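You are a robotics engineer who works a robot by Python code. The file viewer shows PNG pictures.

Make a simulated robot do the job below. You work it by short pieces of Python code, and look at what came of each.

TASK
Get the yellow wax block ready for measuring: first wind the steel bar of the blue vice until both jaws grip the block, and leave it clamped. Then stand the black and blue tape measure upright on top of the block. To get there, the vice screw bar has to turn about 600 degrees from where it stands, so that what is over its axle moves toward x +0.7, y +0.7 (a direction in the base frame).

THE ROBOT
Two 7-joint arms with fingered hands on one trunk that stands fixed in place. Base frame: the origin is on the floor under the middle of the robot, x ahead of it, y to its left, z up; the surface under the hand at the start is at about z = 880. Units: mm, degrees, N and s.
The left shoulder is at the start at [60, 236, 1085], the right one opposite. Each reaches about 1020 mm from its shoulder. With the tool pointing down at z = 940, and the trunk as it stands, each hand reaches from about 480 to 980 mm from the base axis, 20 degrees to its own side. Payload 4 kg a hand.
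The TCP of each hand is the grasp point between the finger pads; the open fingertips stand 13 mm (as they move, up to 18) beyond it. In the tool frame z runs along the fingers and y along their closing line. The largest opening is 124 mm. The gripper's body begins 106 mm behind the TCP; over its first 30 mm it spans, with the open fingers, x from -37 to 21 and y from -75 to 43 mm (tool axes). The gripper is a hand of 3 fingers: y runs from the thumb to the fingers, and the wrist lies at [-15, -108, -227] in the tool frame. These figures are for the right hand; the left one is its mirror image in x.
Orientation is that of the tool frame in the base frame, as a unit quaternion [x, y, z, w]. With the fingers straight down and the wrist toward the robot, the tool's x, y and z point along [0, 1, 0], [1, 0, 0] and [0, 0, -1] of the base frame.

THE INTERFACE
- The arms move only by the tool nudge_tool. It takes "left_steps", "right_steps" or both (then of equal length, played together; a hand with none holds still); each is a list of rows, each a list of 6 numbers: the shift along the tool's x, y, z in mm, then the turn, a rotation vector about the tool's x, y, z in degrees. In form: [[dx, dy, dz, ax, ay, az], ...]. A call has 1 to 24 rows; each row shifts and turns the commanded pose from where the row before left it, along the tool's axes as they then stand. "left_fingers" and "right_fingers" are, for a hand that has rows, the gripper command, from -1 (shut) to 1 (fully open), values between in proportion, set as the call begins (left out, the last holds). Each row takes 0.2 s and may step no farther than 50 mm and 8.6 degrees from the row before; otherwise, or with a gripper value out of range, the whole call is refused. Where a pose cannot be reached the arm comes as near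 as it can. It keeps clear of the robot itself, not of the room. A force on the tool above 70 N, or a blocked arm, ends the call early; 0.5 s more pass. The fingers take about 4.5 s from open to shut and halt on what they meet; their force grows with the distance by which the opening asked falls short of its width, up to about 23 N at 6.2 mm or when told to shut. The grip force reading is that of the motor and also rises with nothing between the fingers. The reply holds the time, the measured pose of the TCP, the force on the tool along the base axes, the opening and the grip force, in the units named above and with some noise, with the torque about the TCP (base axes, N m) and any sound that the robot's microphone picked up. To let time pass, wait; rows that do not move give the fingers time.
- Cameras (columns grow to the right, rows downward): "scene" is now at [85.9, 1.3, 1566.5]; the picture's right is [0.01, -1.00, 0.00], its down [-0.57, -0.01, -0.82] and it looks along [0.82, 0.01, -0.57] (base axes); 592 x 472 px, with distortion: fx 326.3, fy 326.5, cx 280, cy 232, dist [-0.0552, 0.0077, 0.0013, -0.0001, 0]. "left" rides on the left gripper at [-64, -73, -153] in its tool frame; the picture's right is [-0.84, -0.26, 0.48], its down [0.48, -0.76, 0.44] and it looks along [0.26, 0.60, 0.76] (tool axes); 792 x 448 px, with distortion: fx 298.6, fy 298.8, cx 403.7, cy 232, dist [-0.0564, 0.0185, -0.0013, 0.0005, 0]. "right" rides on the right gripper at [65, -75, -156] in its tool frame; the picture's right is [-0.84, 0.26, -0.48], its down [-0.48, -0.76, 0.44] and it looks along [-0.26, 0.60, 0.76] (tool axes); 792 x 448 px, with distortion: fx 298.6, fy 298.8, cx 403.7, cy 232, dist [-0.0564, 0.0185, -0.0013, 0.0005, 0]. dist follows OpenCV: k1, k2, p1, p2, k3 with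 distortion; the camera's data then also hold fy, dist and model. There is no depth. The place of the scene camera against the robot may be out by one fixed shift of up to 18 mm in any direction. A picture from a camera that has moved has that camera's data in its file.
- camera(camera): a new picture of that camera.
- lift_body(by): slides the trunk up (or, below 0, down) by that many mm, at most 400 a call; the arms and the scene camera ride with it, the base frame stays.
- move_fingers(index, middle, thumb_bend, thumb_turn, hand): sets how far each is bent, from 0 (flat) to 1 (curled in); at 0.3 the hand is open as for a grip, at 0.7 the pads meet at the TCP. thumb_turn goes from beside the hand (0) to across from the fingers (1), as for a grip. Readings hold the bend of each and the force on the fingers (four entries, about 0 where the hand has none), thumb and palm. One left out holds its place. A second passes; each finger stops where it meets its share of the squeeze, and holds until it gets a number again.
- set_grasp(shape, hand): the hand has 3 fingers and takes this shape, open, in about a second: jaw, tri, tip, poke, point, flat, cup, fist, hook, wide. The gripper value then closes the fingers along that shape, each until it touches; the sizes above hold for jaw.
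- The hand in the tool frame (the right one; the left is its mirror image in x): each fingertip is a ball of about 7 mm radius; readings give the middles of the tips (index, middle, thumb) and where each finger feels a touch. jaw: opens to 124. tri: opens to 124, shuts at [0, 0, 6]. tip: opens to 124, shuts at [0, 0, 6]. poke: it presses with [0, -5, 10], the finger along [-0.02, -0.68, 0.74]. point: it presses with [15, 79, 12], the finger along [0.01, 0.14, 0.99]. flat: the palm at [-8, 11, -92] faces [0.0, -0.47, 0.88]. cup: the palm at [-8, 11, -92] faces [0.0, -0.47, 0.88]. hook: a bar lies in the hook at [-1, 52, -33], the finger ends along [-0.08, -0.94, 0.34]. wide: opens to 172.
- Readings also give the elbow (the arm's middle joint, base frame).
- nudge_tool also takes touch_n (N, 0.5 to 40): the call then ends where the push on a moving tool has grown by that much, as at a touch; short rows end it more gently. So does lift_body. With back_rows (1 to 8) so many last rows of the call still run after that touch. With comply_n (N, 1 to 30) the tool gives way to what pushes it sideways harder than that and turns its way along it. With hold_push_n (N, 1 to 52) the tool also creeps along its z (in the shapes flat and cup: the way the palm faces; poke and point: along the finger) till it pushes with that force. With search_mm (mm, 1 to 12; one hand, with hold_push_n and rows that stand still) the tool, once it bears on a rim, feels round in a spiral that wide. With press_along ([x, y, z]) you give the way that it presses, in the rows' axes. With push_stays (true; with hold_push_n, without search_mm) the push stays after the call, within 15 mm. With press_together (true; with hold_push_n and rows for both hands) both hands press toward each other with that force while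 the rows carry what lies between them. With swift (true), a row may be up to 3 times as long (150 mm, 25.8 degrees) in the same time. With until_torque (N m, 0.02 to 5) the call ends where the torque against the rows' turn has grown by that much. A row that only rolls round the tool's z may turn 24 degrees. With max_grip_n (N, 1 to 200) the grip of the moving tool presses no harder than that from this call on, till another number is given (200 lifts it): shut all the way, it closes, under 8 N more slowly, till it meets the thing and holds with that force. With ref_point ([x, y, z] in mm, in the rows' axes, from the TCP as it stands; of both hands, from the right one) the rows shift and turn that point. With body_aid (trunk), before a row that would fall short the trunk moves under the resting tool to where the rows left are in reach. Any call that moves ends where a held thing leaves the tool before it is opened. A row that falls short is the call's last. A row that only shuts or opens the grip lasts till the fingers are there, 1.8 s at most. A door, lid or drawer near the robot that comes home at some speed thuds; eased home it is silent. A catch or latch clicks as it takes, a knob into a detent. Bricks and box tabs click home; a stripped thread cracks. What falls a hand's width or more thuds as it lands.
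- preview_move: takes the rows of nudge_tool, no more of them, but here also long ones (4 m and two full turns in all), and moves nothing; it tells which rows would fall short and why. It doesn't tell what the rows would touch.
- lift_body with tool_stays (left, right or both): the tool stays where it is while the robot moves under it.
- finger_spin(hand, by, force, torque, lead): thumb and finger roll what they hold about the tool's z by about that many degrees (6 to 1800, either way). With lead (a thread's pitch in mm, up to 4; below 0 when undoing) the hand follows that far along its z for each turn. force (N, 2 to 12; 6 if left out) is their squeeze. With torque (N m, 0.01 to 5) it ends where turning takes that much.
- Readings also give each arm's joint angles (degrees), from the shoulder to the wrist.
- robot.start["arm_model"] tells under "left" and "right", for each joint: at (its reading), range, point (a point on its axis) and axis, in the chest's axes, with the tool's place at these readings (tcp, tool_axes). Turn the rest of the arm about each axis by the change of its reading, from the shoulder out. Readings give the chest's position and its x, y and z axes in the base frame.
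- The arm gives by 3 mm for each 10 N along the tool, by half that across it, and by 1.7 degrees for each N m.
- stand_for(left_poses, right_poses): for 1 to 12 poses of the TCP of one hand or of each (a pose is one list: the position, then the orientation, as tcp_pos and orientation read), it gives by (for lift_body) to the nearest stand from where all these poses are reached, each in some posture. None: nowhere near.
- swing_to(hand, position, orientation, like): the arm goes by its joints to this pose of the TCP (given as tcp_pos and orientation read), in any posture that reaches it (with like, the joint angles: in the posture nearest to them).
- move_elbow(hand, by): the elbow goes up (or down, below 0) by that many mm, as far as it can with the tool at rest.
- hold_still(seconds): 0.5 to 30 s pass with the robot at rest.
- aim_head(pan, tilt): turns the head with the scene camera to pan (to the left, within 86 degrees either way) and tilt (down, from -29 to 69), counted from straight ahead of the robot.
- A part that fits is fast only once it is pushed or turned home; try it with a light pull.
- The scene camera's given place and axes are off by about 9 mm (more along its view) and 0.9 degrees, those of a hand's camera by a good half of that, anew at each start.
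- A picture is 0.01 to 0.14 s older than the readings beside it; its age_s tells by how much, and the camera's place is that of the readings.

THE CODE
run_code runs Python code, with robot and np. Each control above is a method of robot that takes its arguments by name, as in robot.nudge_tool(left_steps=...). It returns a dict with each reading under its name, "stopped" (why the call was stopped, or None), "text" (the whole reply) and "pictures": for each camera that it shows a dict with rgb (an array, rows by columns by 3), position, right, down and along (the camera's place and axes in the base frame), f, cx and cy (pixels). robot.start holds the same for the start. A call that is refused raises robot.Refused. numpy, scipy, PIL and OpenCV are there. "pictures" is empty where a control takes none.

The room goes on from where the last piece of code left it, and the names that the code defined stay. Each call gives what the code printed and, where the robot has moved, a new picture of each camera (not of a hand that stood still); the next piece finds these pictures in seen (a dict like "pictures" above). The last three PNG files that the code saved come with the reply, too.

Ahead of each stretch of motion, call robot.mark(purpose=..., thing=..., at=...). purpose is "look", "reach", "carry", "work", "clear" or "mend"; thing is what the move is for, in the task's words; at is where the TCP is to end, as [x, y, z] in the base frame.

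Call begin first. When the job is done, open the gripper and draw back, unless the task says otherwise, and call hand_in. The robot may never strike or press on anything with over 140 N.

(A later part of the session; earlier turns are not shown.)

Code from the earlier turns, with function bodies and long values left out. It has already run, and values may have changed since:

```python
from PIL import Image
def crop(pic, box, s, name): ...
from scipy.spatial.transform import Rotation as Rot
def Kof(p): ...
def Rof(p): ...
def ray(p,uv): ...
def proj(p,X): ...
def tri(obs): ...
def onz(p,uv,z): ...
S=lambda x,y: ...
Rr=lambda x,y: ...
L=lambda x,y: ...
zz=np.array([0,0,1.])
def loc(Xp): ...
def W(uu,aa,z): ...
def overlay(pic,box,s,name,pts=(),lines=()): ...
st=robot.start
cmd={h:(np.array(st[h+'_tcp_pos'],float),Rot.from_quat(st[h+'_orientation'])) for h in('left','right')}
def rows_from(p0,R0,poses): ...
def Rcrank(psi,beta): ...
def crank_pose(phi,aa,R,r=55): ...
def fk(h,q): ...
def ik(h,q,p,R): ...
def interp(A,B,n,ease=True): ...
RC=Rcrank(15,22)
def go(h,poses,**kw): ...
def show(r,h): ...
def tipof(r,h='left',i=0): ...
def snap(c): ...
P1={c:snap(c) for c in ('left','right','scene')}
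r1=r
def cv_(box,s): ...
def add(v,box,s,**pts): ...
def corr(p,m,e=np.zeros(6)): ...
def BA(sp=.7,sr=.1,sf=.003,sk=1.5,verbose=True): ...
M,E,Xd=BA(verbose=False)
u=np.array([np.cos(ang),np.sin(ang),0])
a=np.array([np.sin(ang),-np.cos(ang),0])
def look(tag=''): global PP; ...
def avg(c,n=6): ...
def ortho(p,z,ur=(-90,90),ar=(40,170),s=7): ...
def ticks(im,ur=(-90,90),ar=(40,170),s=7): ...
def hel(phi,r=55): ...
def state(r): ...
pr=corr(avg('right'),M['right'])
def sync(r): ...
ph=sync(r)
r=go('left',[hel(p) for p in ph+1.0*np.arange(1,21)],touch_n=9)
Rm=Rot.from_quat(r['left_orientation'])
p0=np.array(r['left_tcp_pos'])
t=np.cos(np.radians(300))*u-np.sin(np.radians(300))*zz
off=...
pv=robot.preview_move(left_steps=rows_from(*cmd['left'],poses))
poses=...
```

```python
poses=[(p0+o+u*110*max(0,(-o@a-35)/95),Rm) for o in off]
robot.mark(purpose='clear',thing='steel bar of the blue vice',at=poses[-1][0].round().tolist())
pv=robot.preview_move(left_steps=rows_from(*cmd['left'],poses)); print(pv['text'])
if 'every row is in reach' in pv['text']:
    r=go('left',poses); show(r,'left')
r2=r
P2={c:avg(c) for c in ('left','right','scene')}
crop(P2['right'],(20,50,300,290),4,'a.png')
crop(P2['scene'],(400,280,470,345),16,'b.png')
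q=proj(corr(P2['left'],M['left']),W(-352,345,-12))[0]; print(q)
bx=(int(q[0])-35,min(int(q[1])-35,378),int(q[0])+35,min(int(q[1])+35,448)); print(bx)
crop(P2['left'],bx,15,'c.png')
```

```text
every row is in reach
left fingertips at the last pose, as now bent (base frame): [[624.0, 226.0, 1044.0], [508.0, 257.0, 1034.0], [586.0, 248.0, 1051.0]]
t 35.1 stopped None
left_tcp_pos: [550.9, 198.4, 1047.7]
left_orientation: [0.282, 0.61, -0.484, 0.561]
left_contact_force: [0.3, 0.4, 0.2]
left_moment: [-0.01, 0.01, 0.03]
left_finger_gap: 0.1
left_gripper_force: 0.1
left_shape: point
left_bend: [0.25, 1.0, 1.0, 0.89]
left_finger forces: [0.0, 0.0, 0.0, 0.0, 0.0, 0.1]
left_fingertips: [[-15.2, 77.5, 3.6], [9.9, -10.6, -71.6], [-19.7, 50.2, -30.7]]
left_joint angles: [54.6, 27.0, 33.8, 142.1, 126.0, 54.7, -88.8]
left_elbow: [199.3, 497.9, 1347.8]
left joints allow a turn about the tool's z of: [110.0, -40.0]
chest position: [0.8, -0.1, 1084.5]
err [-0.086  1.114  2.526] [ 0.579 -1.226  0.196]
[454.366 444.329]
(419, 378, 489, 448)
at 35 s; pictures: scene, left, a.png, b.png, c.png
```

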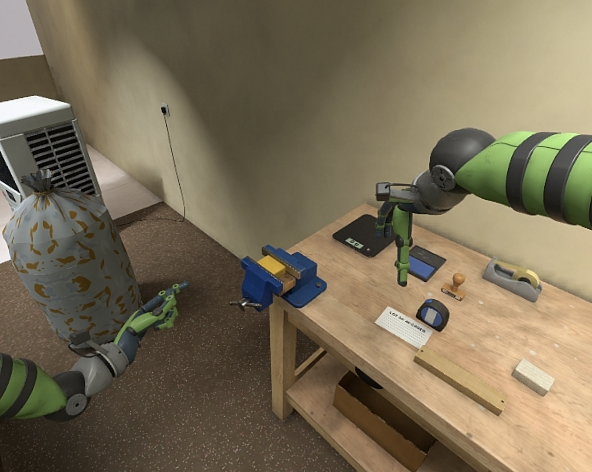

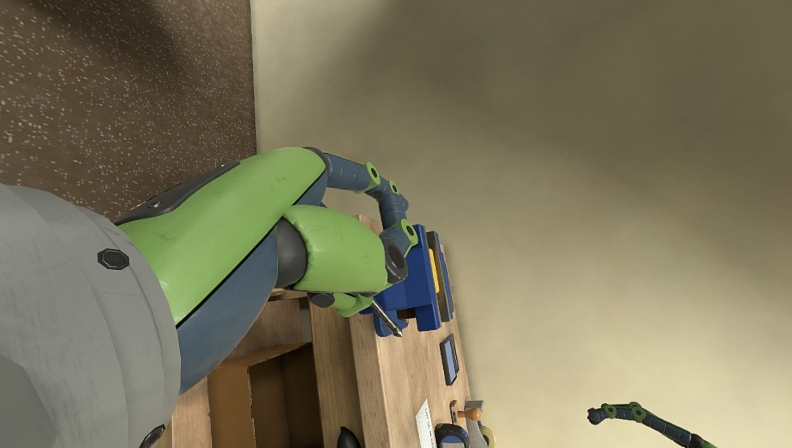

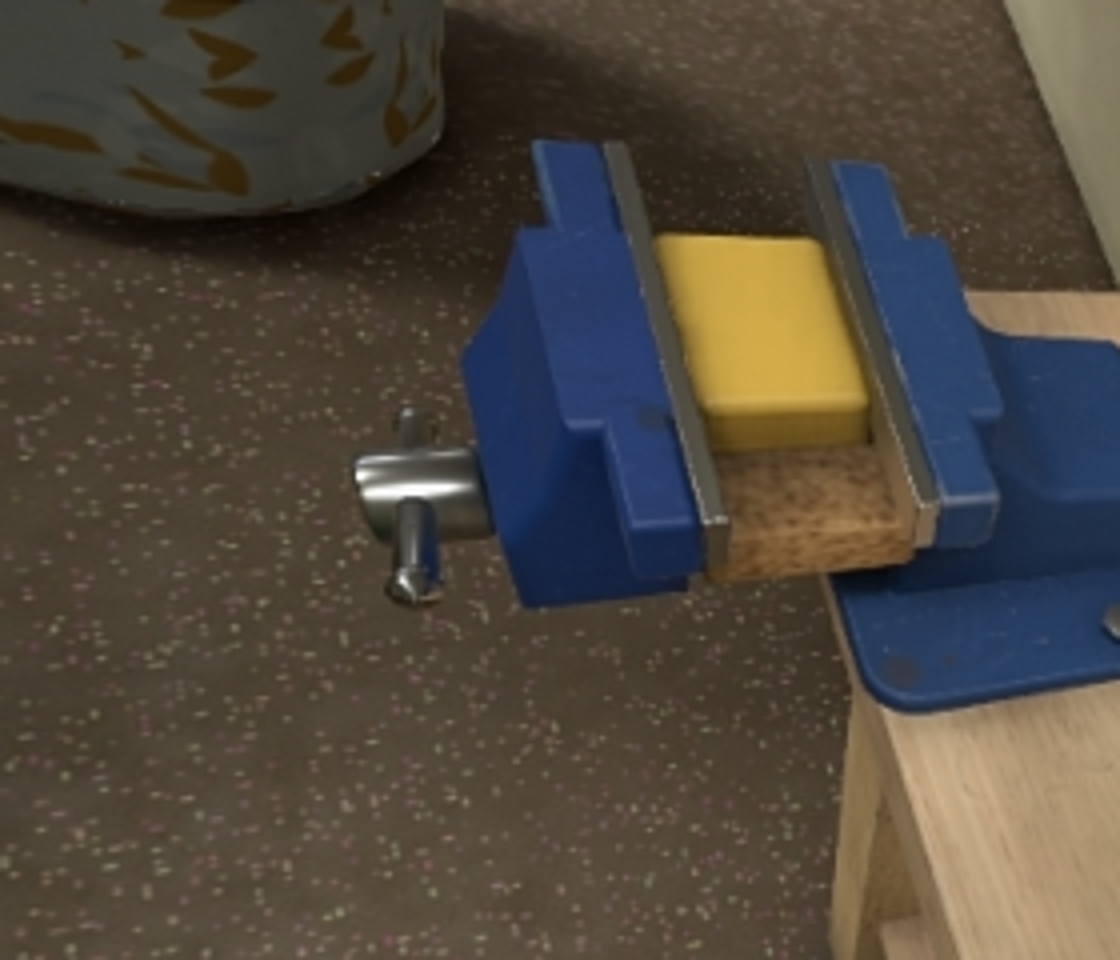

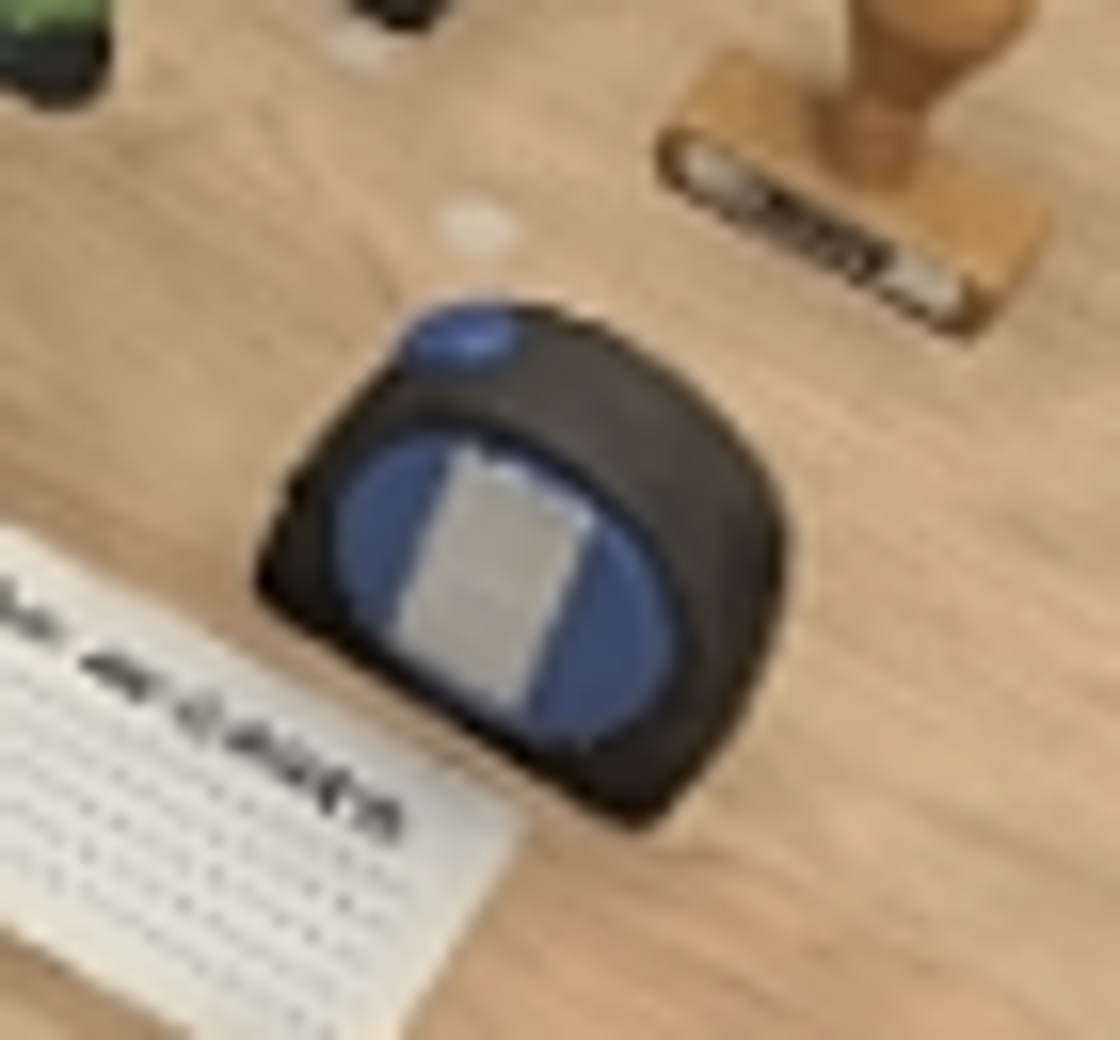

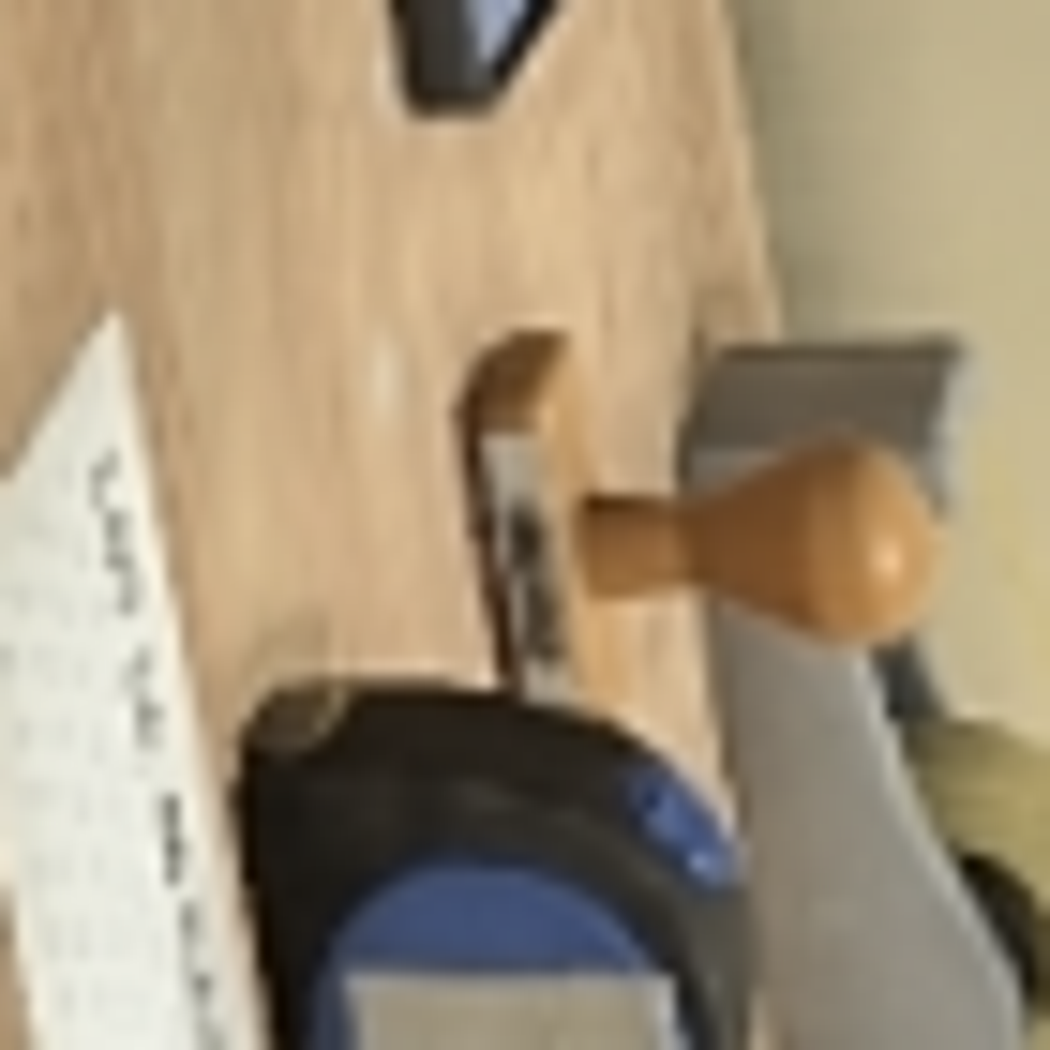

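```python
ps=corr(P2['scene'],M['scene']); pl=corr(P2['left'],M['left']); pl1=corr(P1['left'],M['left'],E['L1'])
fs=cv_((400,280),16); fl=cv_((419,378),15); fl1=cv_((460,270),4)
b1=onz(ps,fs(255,592),882.2); b2=onz(ps,fs(640,835),882.2); print(loc(b1),loc(b2),np.degrees(np.arctan2(*(b1-b2)[1::-1])))
x,e=tri([(ps,fs(460,338)),(pl,fl(680,825)),(pl1,fl1(283,495))]); print('button',loc(x),e)
x,e=tri([(ps,fs(457,445)),(pl,fl(672,975)),(pl1,fl1(291,541))]); print('clip1',loc(x),e)
x,e=tri([(ps,fs(503,588)),(pl1,fl1(240,573))]); print('disc',loc(x),e)
def tape_lines(c,yaw,Lh=36,Th=17,H=72):
    e1=np.array([np.cos(np.radians(yaw)),np.sin(np.radians(yaw)),0]); e2=np.array([e1[1],-e1[0],0])
    prof=[(Lh,0)]+[(Lh*np.cos(t),H-Lh+Lh*np.sin(t)) for t in np.linspace(0,np.pi,20)]+[(-Lh,0),(Lh,0)]
    return [[c+e1*x+e2*s*Th+zz*z for x,z in prof] for s in (-1,1)]+[[c+e1*x+e2*s*Th for s in (-1,1)] for x in (-Lh,Lh)]
Tc=W(-351,351,-47.2); Ty=47
ln=tape_lines(Tc,Ty)
overlay(ps,(400,280,470,345),14,'a.png',[],ln)
overlay(pl1,(480,370,560,448),12,'b.png',[],ln)
```

```text
[-318.695  334.31   -47.246] [-386.649  332.052  -47.246] 43.19388871141001
button [-330.705  350.051   11.615] [0.7, 0.3, 0.4]
clip1 [-340.923  328.21    11.882] [0.8, 1.4, 0.7]
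disc [-354.369  330.339  -12.932] [0.4, 0.4]
at 35 s; pictures: a.png, b.png
```

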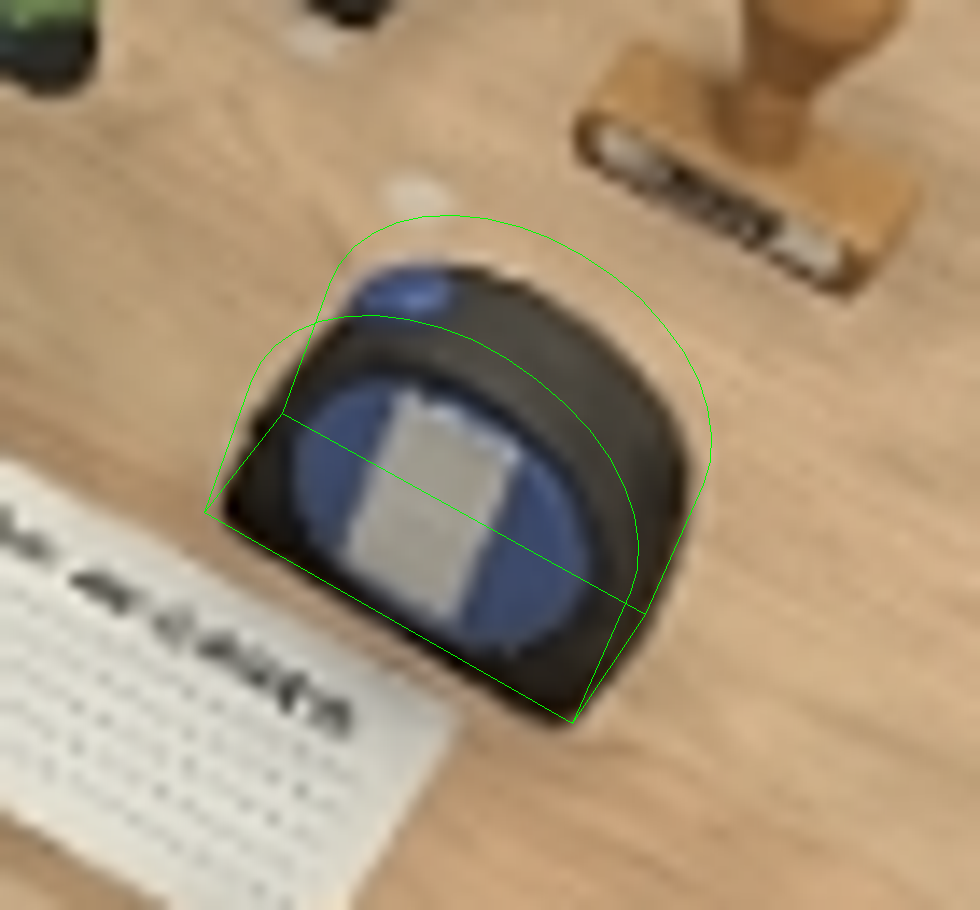

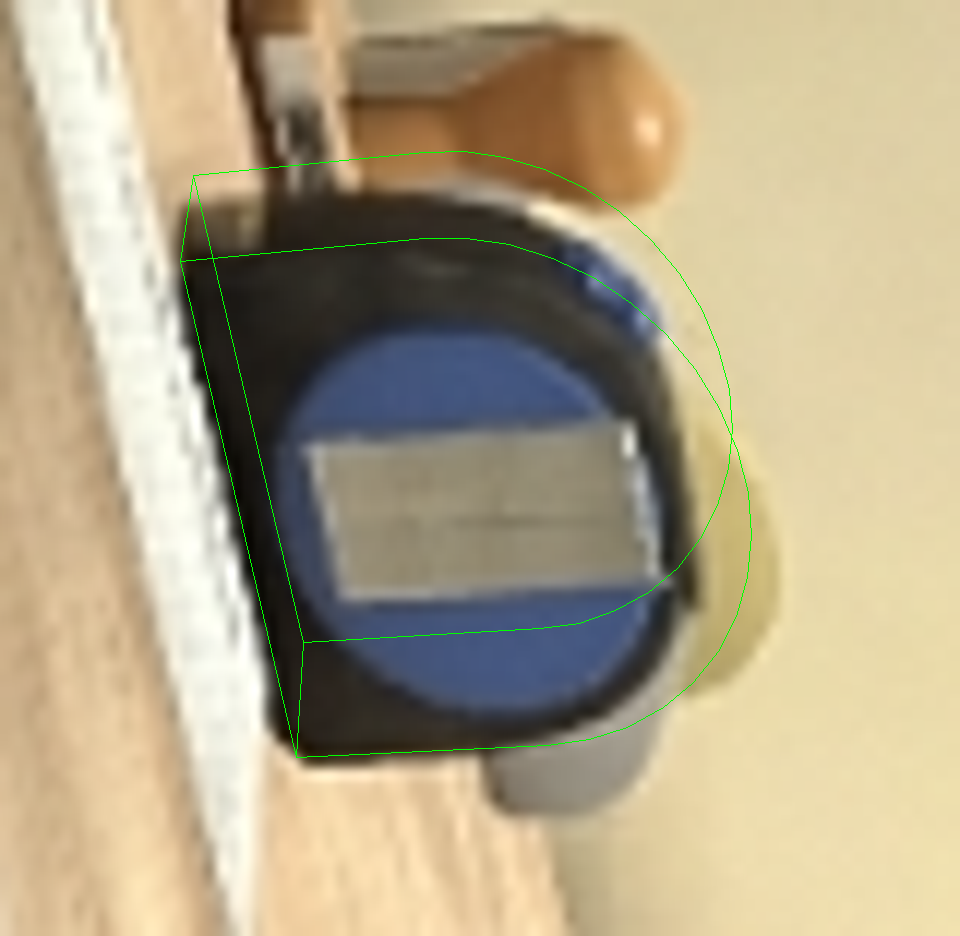

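```python
def Rdown(yaw):
    e1=np.array([np.cos(np.radians(yaw)),np.sin(np.radians(yaw)),0]); e2=np.array([e1[1],-e1[0],0])
    return Rot.from_matrix(np.array([e1,e2,-zz]).T)
RG=Rdown(45)
G=W(-353.5,348.5,-47.2+44); PL=W(7.5,111,68.5+44)
cmd['right']=(np.mean([x['right_tcp_pos'] for x in (st,r1,r2)],0),Rot.from_quat([.70711,.70711,0,0]))
preG=G+60*zz
pv=robot.preview_move(right_steps=rows_from(*cmd['right'],[(preG,RG),(G,RG),(G+120*zz,RG),(PL+50*zz,RG),(PL,RG),(PL+120*zz,RG)])); print(pv['text'])
def bez(ps,n):
    s=np.arange(1,n+1)/n; s=.4*s+.6*(3*s**2-2*s**3); out=[]
    for t in s:
        q=[np.array(p,float) for p in ps]
        while len(q)>1: q=[q[i]*(1-t)+q[i+1]*t for i in range(len(q)-1)]
        out.append(q[0])
    return out
if 'every row is in reach' in pv['text']:
    n=12
    poses=list(zip(bez([cmd['right'][0],preG+90*zz,preG],n),[R for p,R in interp(cmd['right'],(preG,RG),n)]))
    robot.mark(purpose='reach',thing='black and blue tape measure',at=G.round().tolist())
    r=go('right',poses,right_fingers=0.25); show(r,'right')
    r3=r; P3={c:avg(c) for c in ('right','scene','left')}
    Tc=W(-353.5,350,-47.2); ln=tape_lines(Tc,45,35,18,66); tips=[tipof(r,'right',i) for i in range(3)]
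    overlay(corr(P3['right'],M['right']),(300,170,540,410),5,'a.png',tips,ln)
    overlay(corr(P3['scene'],M['scene']),(380,240,500,350),9,'b.png',tips,ln)
```

```text
every row is in reach
right fingertips at the last pose, as now bent (base frame): [[801.0, 0.0, 1157.0], [788.0, -12.0, 1157.0], [697.0, 92.0, 1160.0]]
t 38.6 stopped None
right_tcp_pos: [660.2, -378.3, 986.2]
right_orientation: [0.924, 0.382, 0.0, 0.0]
right_contact_force: [-0.4, -0.3, 0.2]
right_moment: [0.0, -0.02, -0.01]
right_finger_gap: 77.2
right_gripper_force: 0.1
right_shape: jaw
right_bend: [0.45, 0.45, 0.45, 0.99]
right_finger forces: [0.1, 0.0, 0.1, 0.0, 0.1, 0.1]
right_fingertips: [[7.9, 45.6, 4.5], [-8.9, 46.3, 5.1], [-0.6, -47.1, 4.8]]
right_joint angles: [-8.2, 24.4, -14.4, 104.5, -68.4, 37.7, 88.9]
right_elbow: [260.3, -339.6, 1414.2]
right joints allow a turn about the tool's z of: [150.0, -220.0]
chest position: [1.3, -0.2, 1084.5]
err [-0.165  2.471 -0.046] [ 0.     0.    -0.078]
at 39 s; pictures: scene, right, a.png, b.png
```

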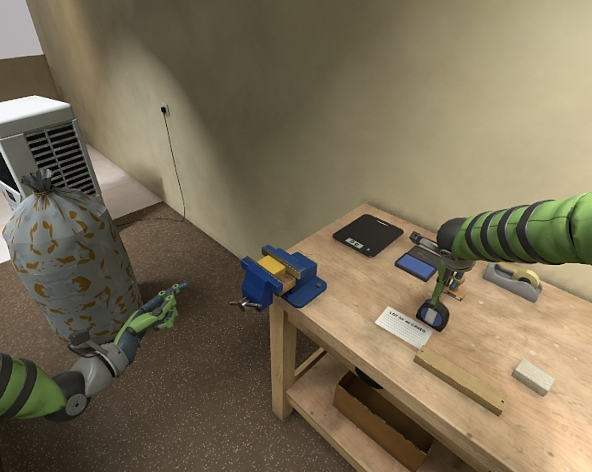

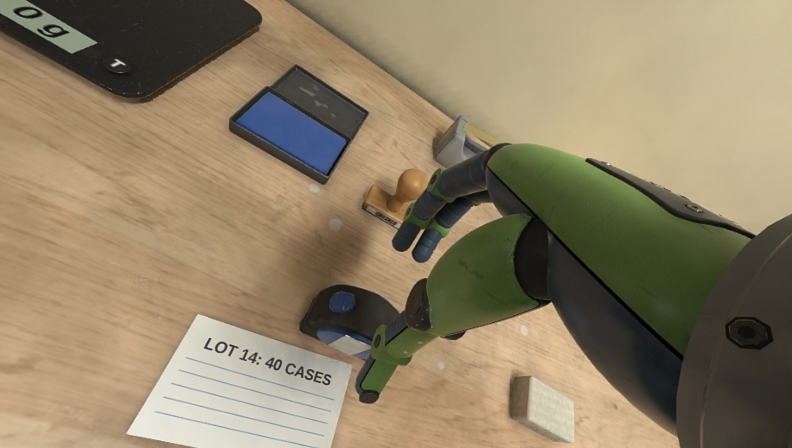

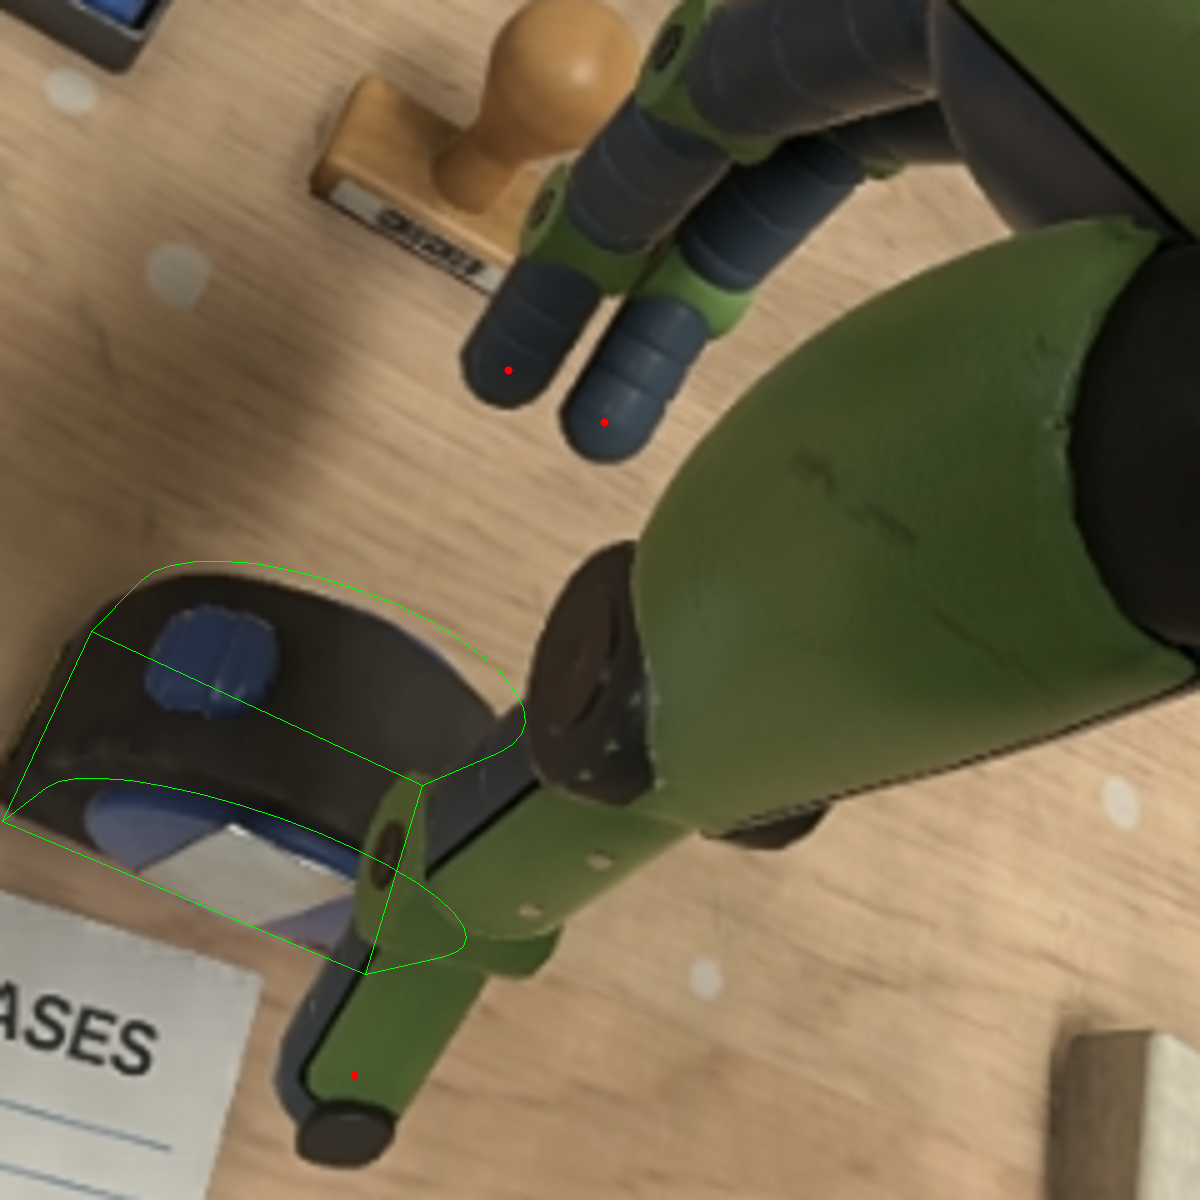

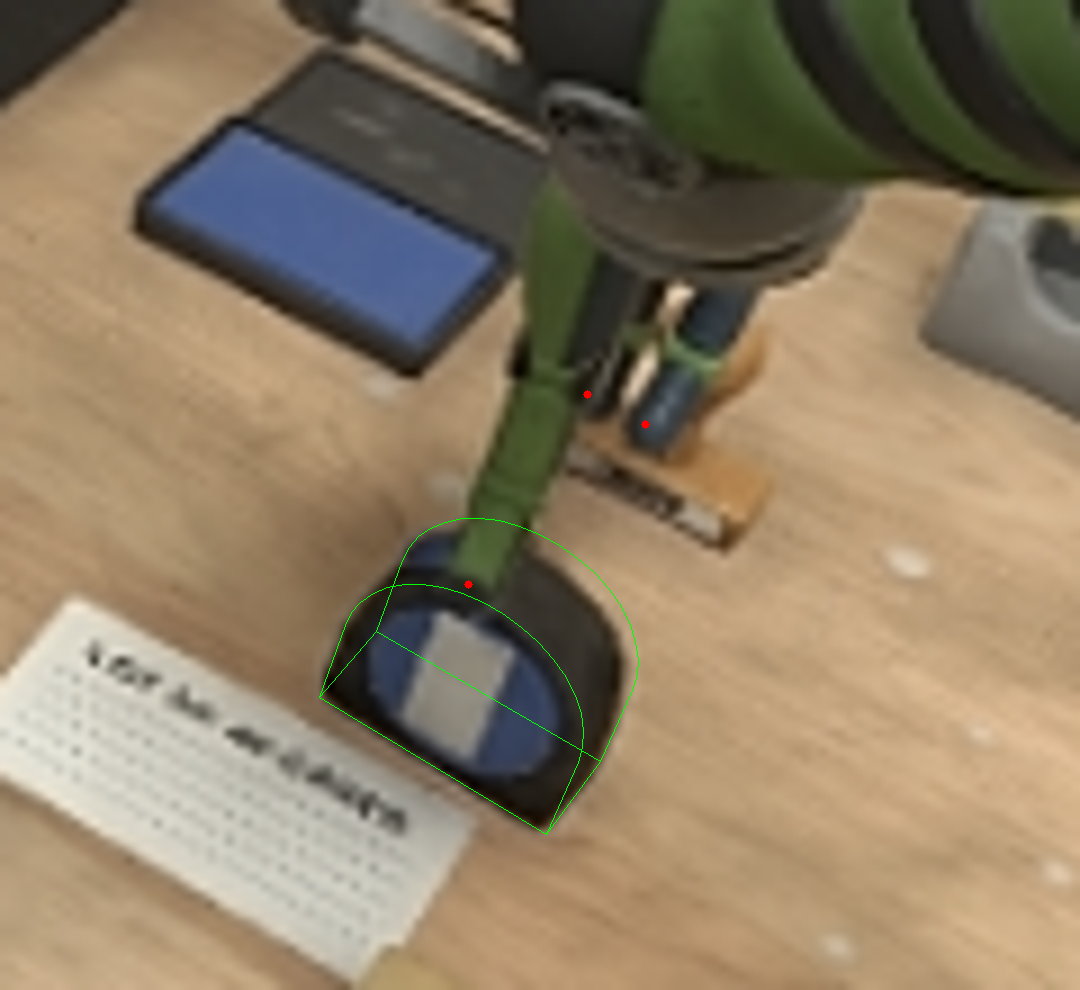

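```python
offc=Rot.from_quat([.70711,.70711,0,0]).inv().apply(P2['right']['position']-np.mean([x['right_tcp_pos'] for x in (st,r1,r2)],0))
now=P3['right']['position']-RG.apply(offc); print(offc,now,now-cmd['right'][0])
cmd['right']=((now+cmd['right'][0])/2,RG)
G=W(-353,348.5,-47.2+41)
robot.mark(purpose='reach',thing='black and blue tape measure',at=G.round().tolist())
r=go('right',interp(cmd['right'],(G,RG),5)); show(r,'right')
if not r['stopped'] and np.linalg.norm(r['right_contact_force'])<3:
    r=go('right',[cmd['right']]*2,right_fingers=-1,max_grip_n=15); show(r,'right')
```

```text
[  66.267  -74.4   -155.467] [ 660.351 -379.166  987.333] [-0.014  1.605  1.087]
t 40.2 stopped None
right_tcp_pos: [659.6, -381.3, 923.1]
right_orientation: [0.924, 0.382, 0.0, 0.0]
right_contact_force: [0.8, -0.9, 0.3]
right_moment: [0.03, 0.03, -0.04]
right_finger_gap: 77.2
right_gripper_force: 0.1
right_shape: jaw
right_bend: [0.45, 0.45, 0.45, 0.99]
right_finger forces: [0.0, 0.0, 0.0, 0.0, 0.0, 0.1]
right_fingertips: [[7.9, 45.6, 4.5], [-8.9, 46.3, 5.1], [-0.6, -47.1, 4.8]]
right_joint angles: [-8.4, 30.0, -18.1, 106.9, -76.7, 31.7, 99.8]
right_elbow: [289.8, -326.6, 1394.5]
right joints allow a turn about the tool's z of: [160.0, -30.0]
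chest position: [1.4, -0.2, 1084.5]
err [-1.118 -0.883 -0.146] [ 0.     0.    -0.078]
t 42.7 stopped None
right_tcp_pos: [660.2, -380.9, 923.9]
right_orientation: [0.925, 0.381, 0.001, -0.001]
right_contact_force: [0.9, -0.7, 2.5]
right_mean force: [0.1, -0.35, 0.53]
right_moment: [-0.09, -0.08, -0.02]
right_finger_gap: 40.3
right_gripper_force: 15.1
right_shape: jaw
right_bend: [0.61, 0.6, 0.53, 1.0]
right_finger forces: [10.1, 6.0, 0.1, 0.0, 15.0, 0.0]
right_fingertips: [[7.6, 21.0, 5.3], [-8.9, 21.3, 5.7], [0.2, -30.5, 8.9]]
right_touch: [[8.1, 17.3, 4.7], [-9.6, 17.0, 5.4], [2.2, -12.0, -17.9]]
right_joint angles: [-8.5, 30.0, -18.2, 106.9, -77.1, 31.8, 100.1]
right_elbow: [291.0, -328.3, 1399.9]
right joints allow a turn about the tool's z of: [160.0, -30.0]
chest position: [1.3, -0.2, 1084.5]
err [-0.518 -0.483  0.654] [ 0.15  -0.062 -0.227]
at 43 s; pictures: scene, right
```

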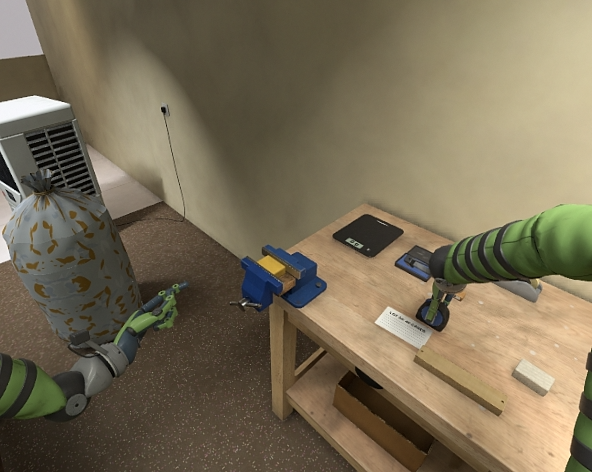

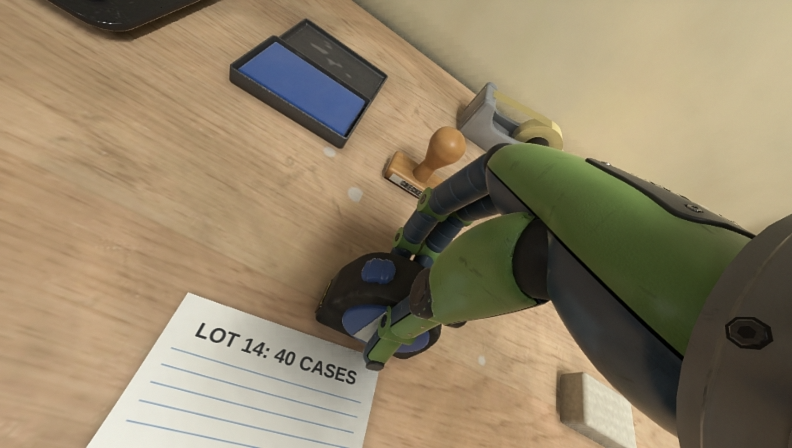

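```python
r4=r; P4={c:avg(c) for c in ('right','scene','left')}
tips=[tipof(r,'right',i) for i in range(3)]
overlay(corr(P4['right'],M['right']),(290,210,470,390),6,'a.png',tips,ln)
overlay(corr(P4['scene'],M['scene']),(400,280,470,345),14,'b.png',tips,ln)
overlay(corr(P4['left'],M['left']),(419,378,519,448),12,'c.png',tips,ln)
```

```text
at 43 s; pictures: a.png, b.png, c.png
```

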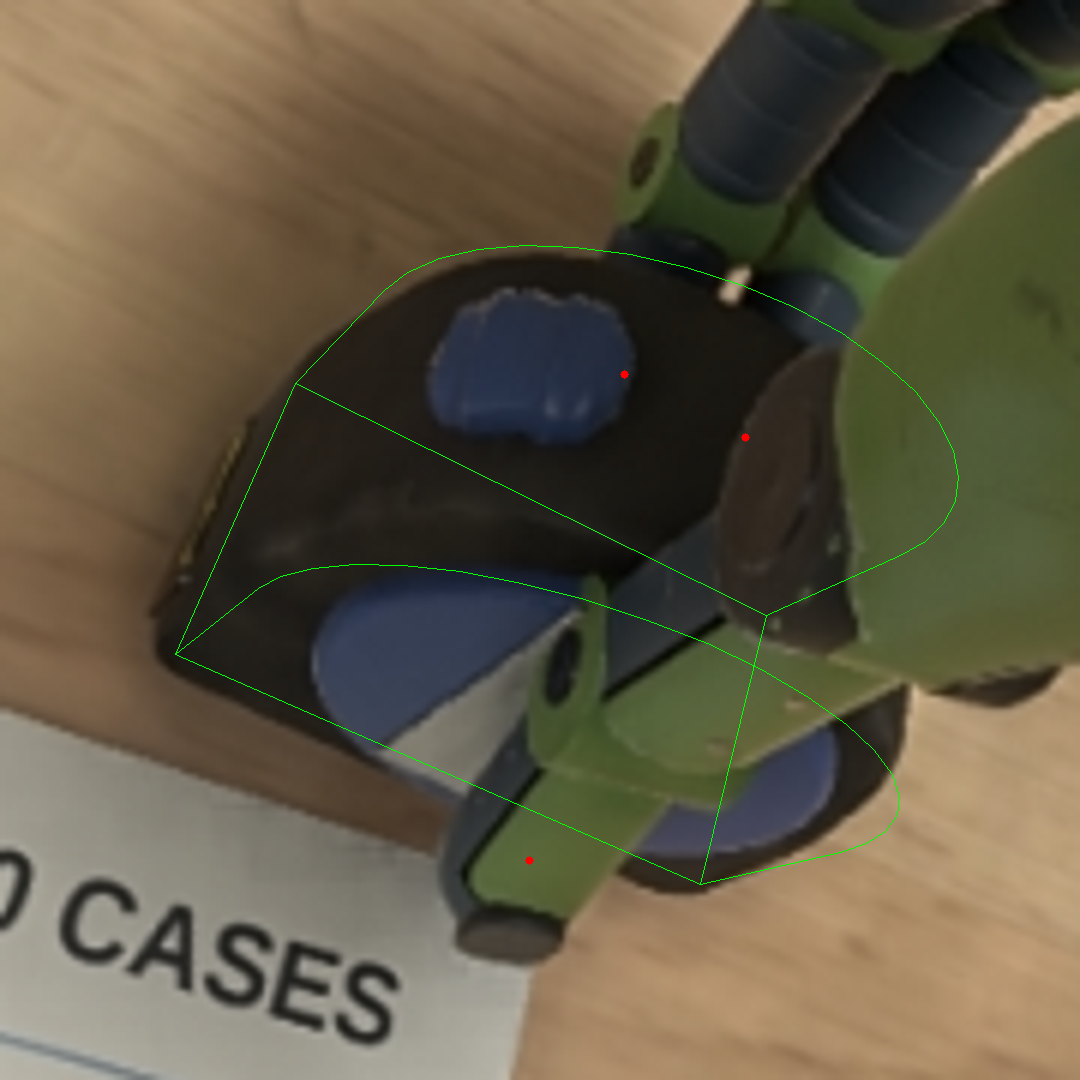

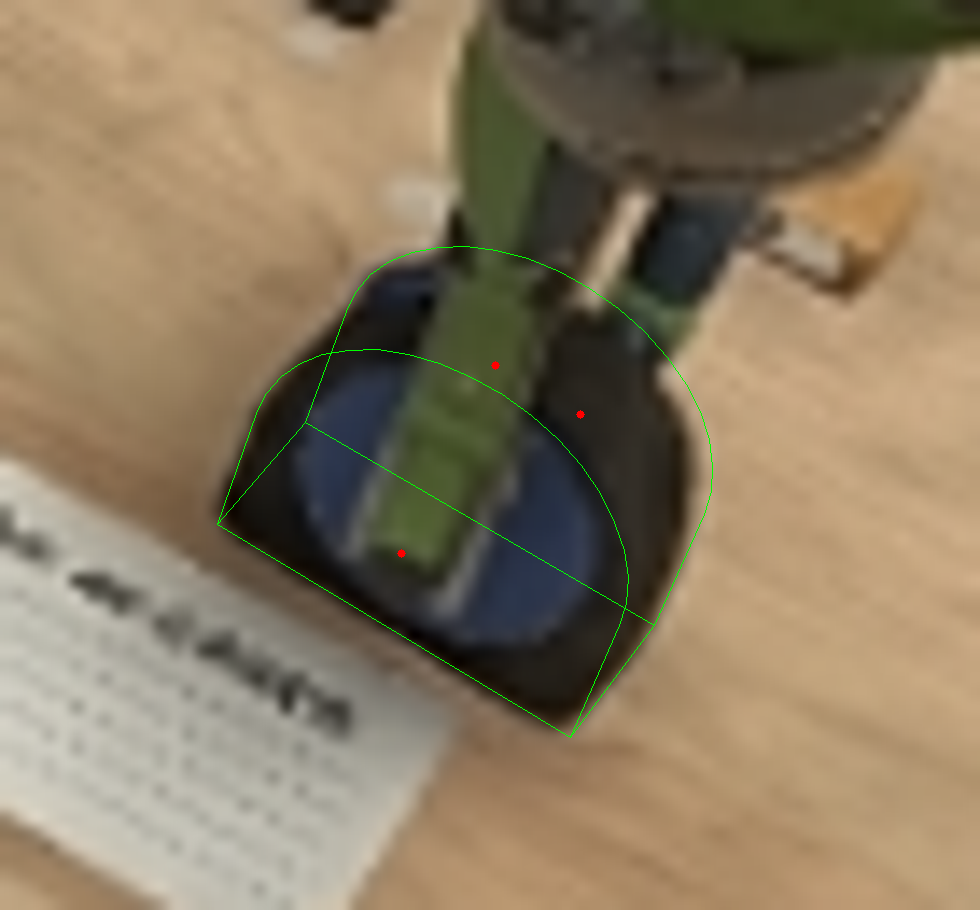

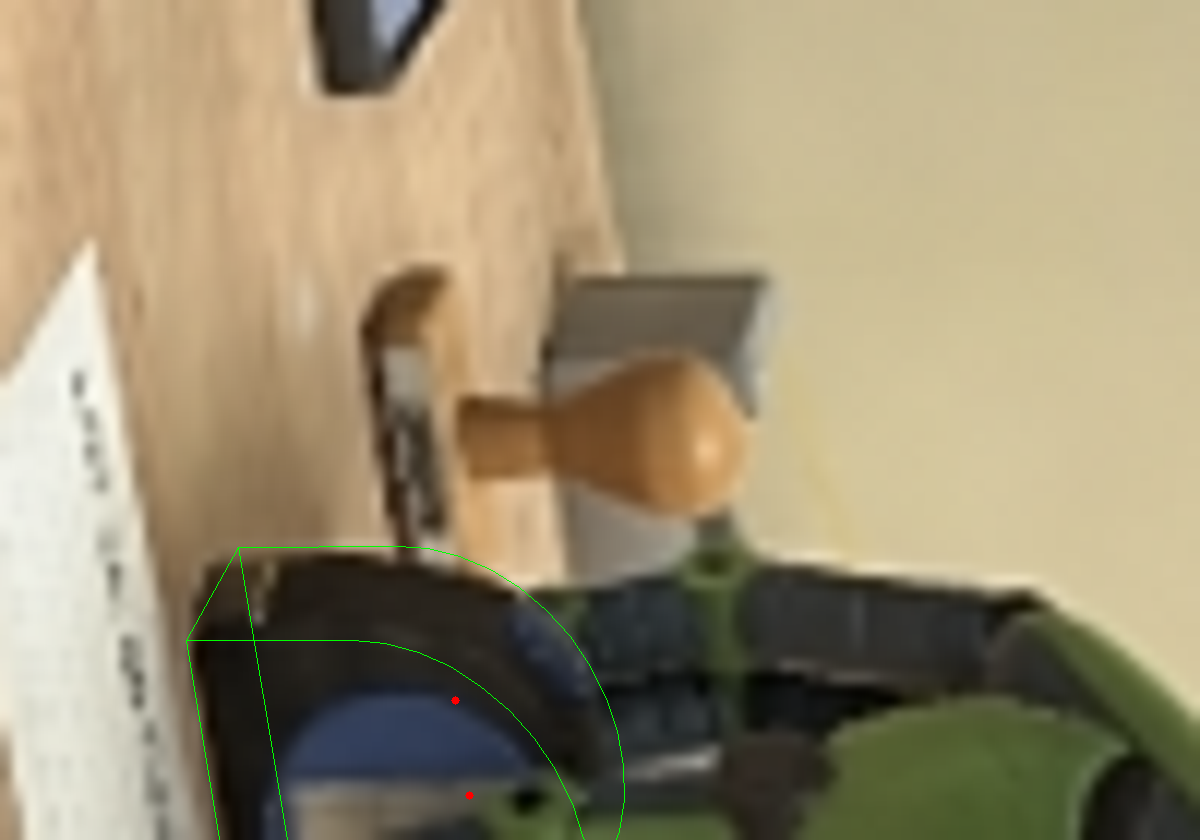

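```python
PL=W(7.5,110,68.5+41)
robot.mark(purpose='carry',thing='black and blue tape measure',at=PL.round().tolist())
r=go('right',[(G+zz*h,RG) for h in (3,9,18,28,35)]); show(r,'right')
r5=r; P5={c:avg(c) for c in ('right','scene')}
def inhand(r,pts):
    R=Rot.from_quat(r['right_orientation']); R0=Rot.from_quat(r4['right_orientation'])
    return np.array(r['right_tcp_pos'])+(R*R0.inv()).apply(np.array(pts)-r4['right_tcp_pos'])
ln2=[inhand(r,l) for l in ln]; tips=[tipof(r,'right',i) for i in range(3)]
overlay(corr(P5['right'],M['right']),(290,210,470,390),6,'a.png',tips,ln2)
overlay(corr(P5['scene'],M['scene']),(400,270,470,335),14,'b.png',tips,ln2)
```

```text
t 44.2 stopped None
right_tcp_pos: [659.0, -379.9, 956.7]
right_orientation: [0.925, 0.381, 0.0, -0.002]
right_contact_force: [-1.0, -0.7, -3.6]
right_moment: [0.01, -0.02, 0.01]
right_finger_gap: 37.8
right_gripper_force: 14.8
right_shape: jaw
right_bend: [0.61, 0.6, 0.54, 1.0]
right_finger forces: [9.8, 5.6, 0.0, 0.1, 15.1, 0.0]
right_fingertips: [[7.6, 21.0, 5.3], [-8.9, 21.8, 5.9], [-0.1, -30.4, 8.3]]
right_touch: [[8.2, 16.8, 4.3], [-8.7, 17.1, 5.8], [3.0, -12.6, -17.7]]
right_joint angles: [-8.5, 26.7, -16.4, 106.0, -72.0, 34.7, 93.7]
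right_elbow: [270.7, -334.3, 1409.1]
right joints allow a turn about the tool's z of: [160.0, -220.0]
chest position: [1.4, -0.3, 1084.5]
err [-1.718  0.517 -1.546] [ 0.212  0.088 -0.227]
at 44 s; pictures: scene, right, a.png, b.png
```

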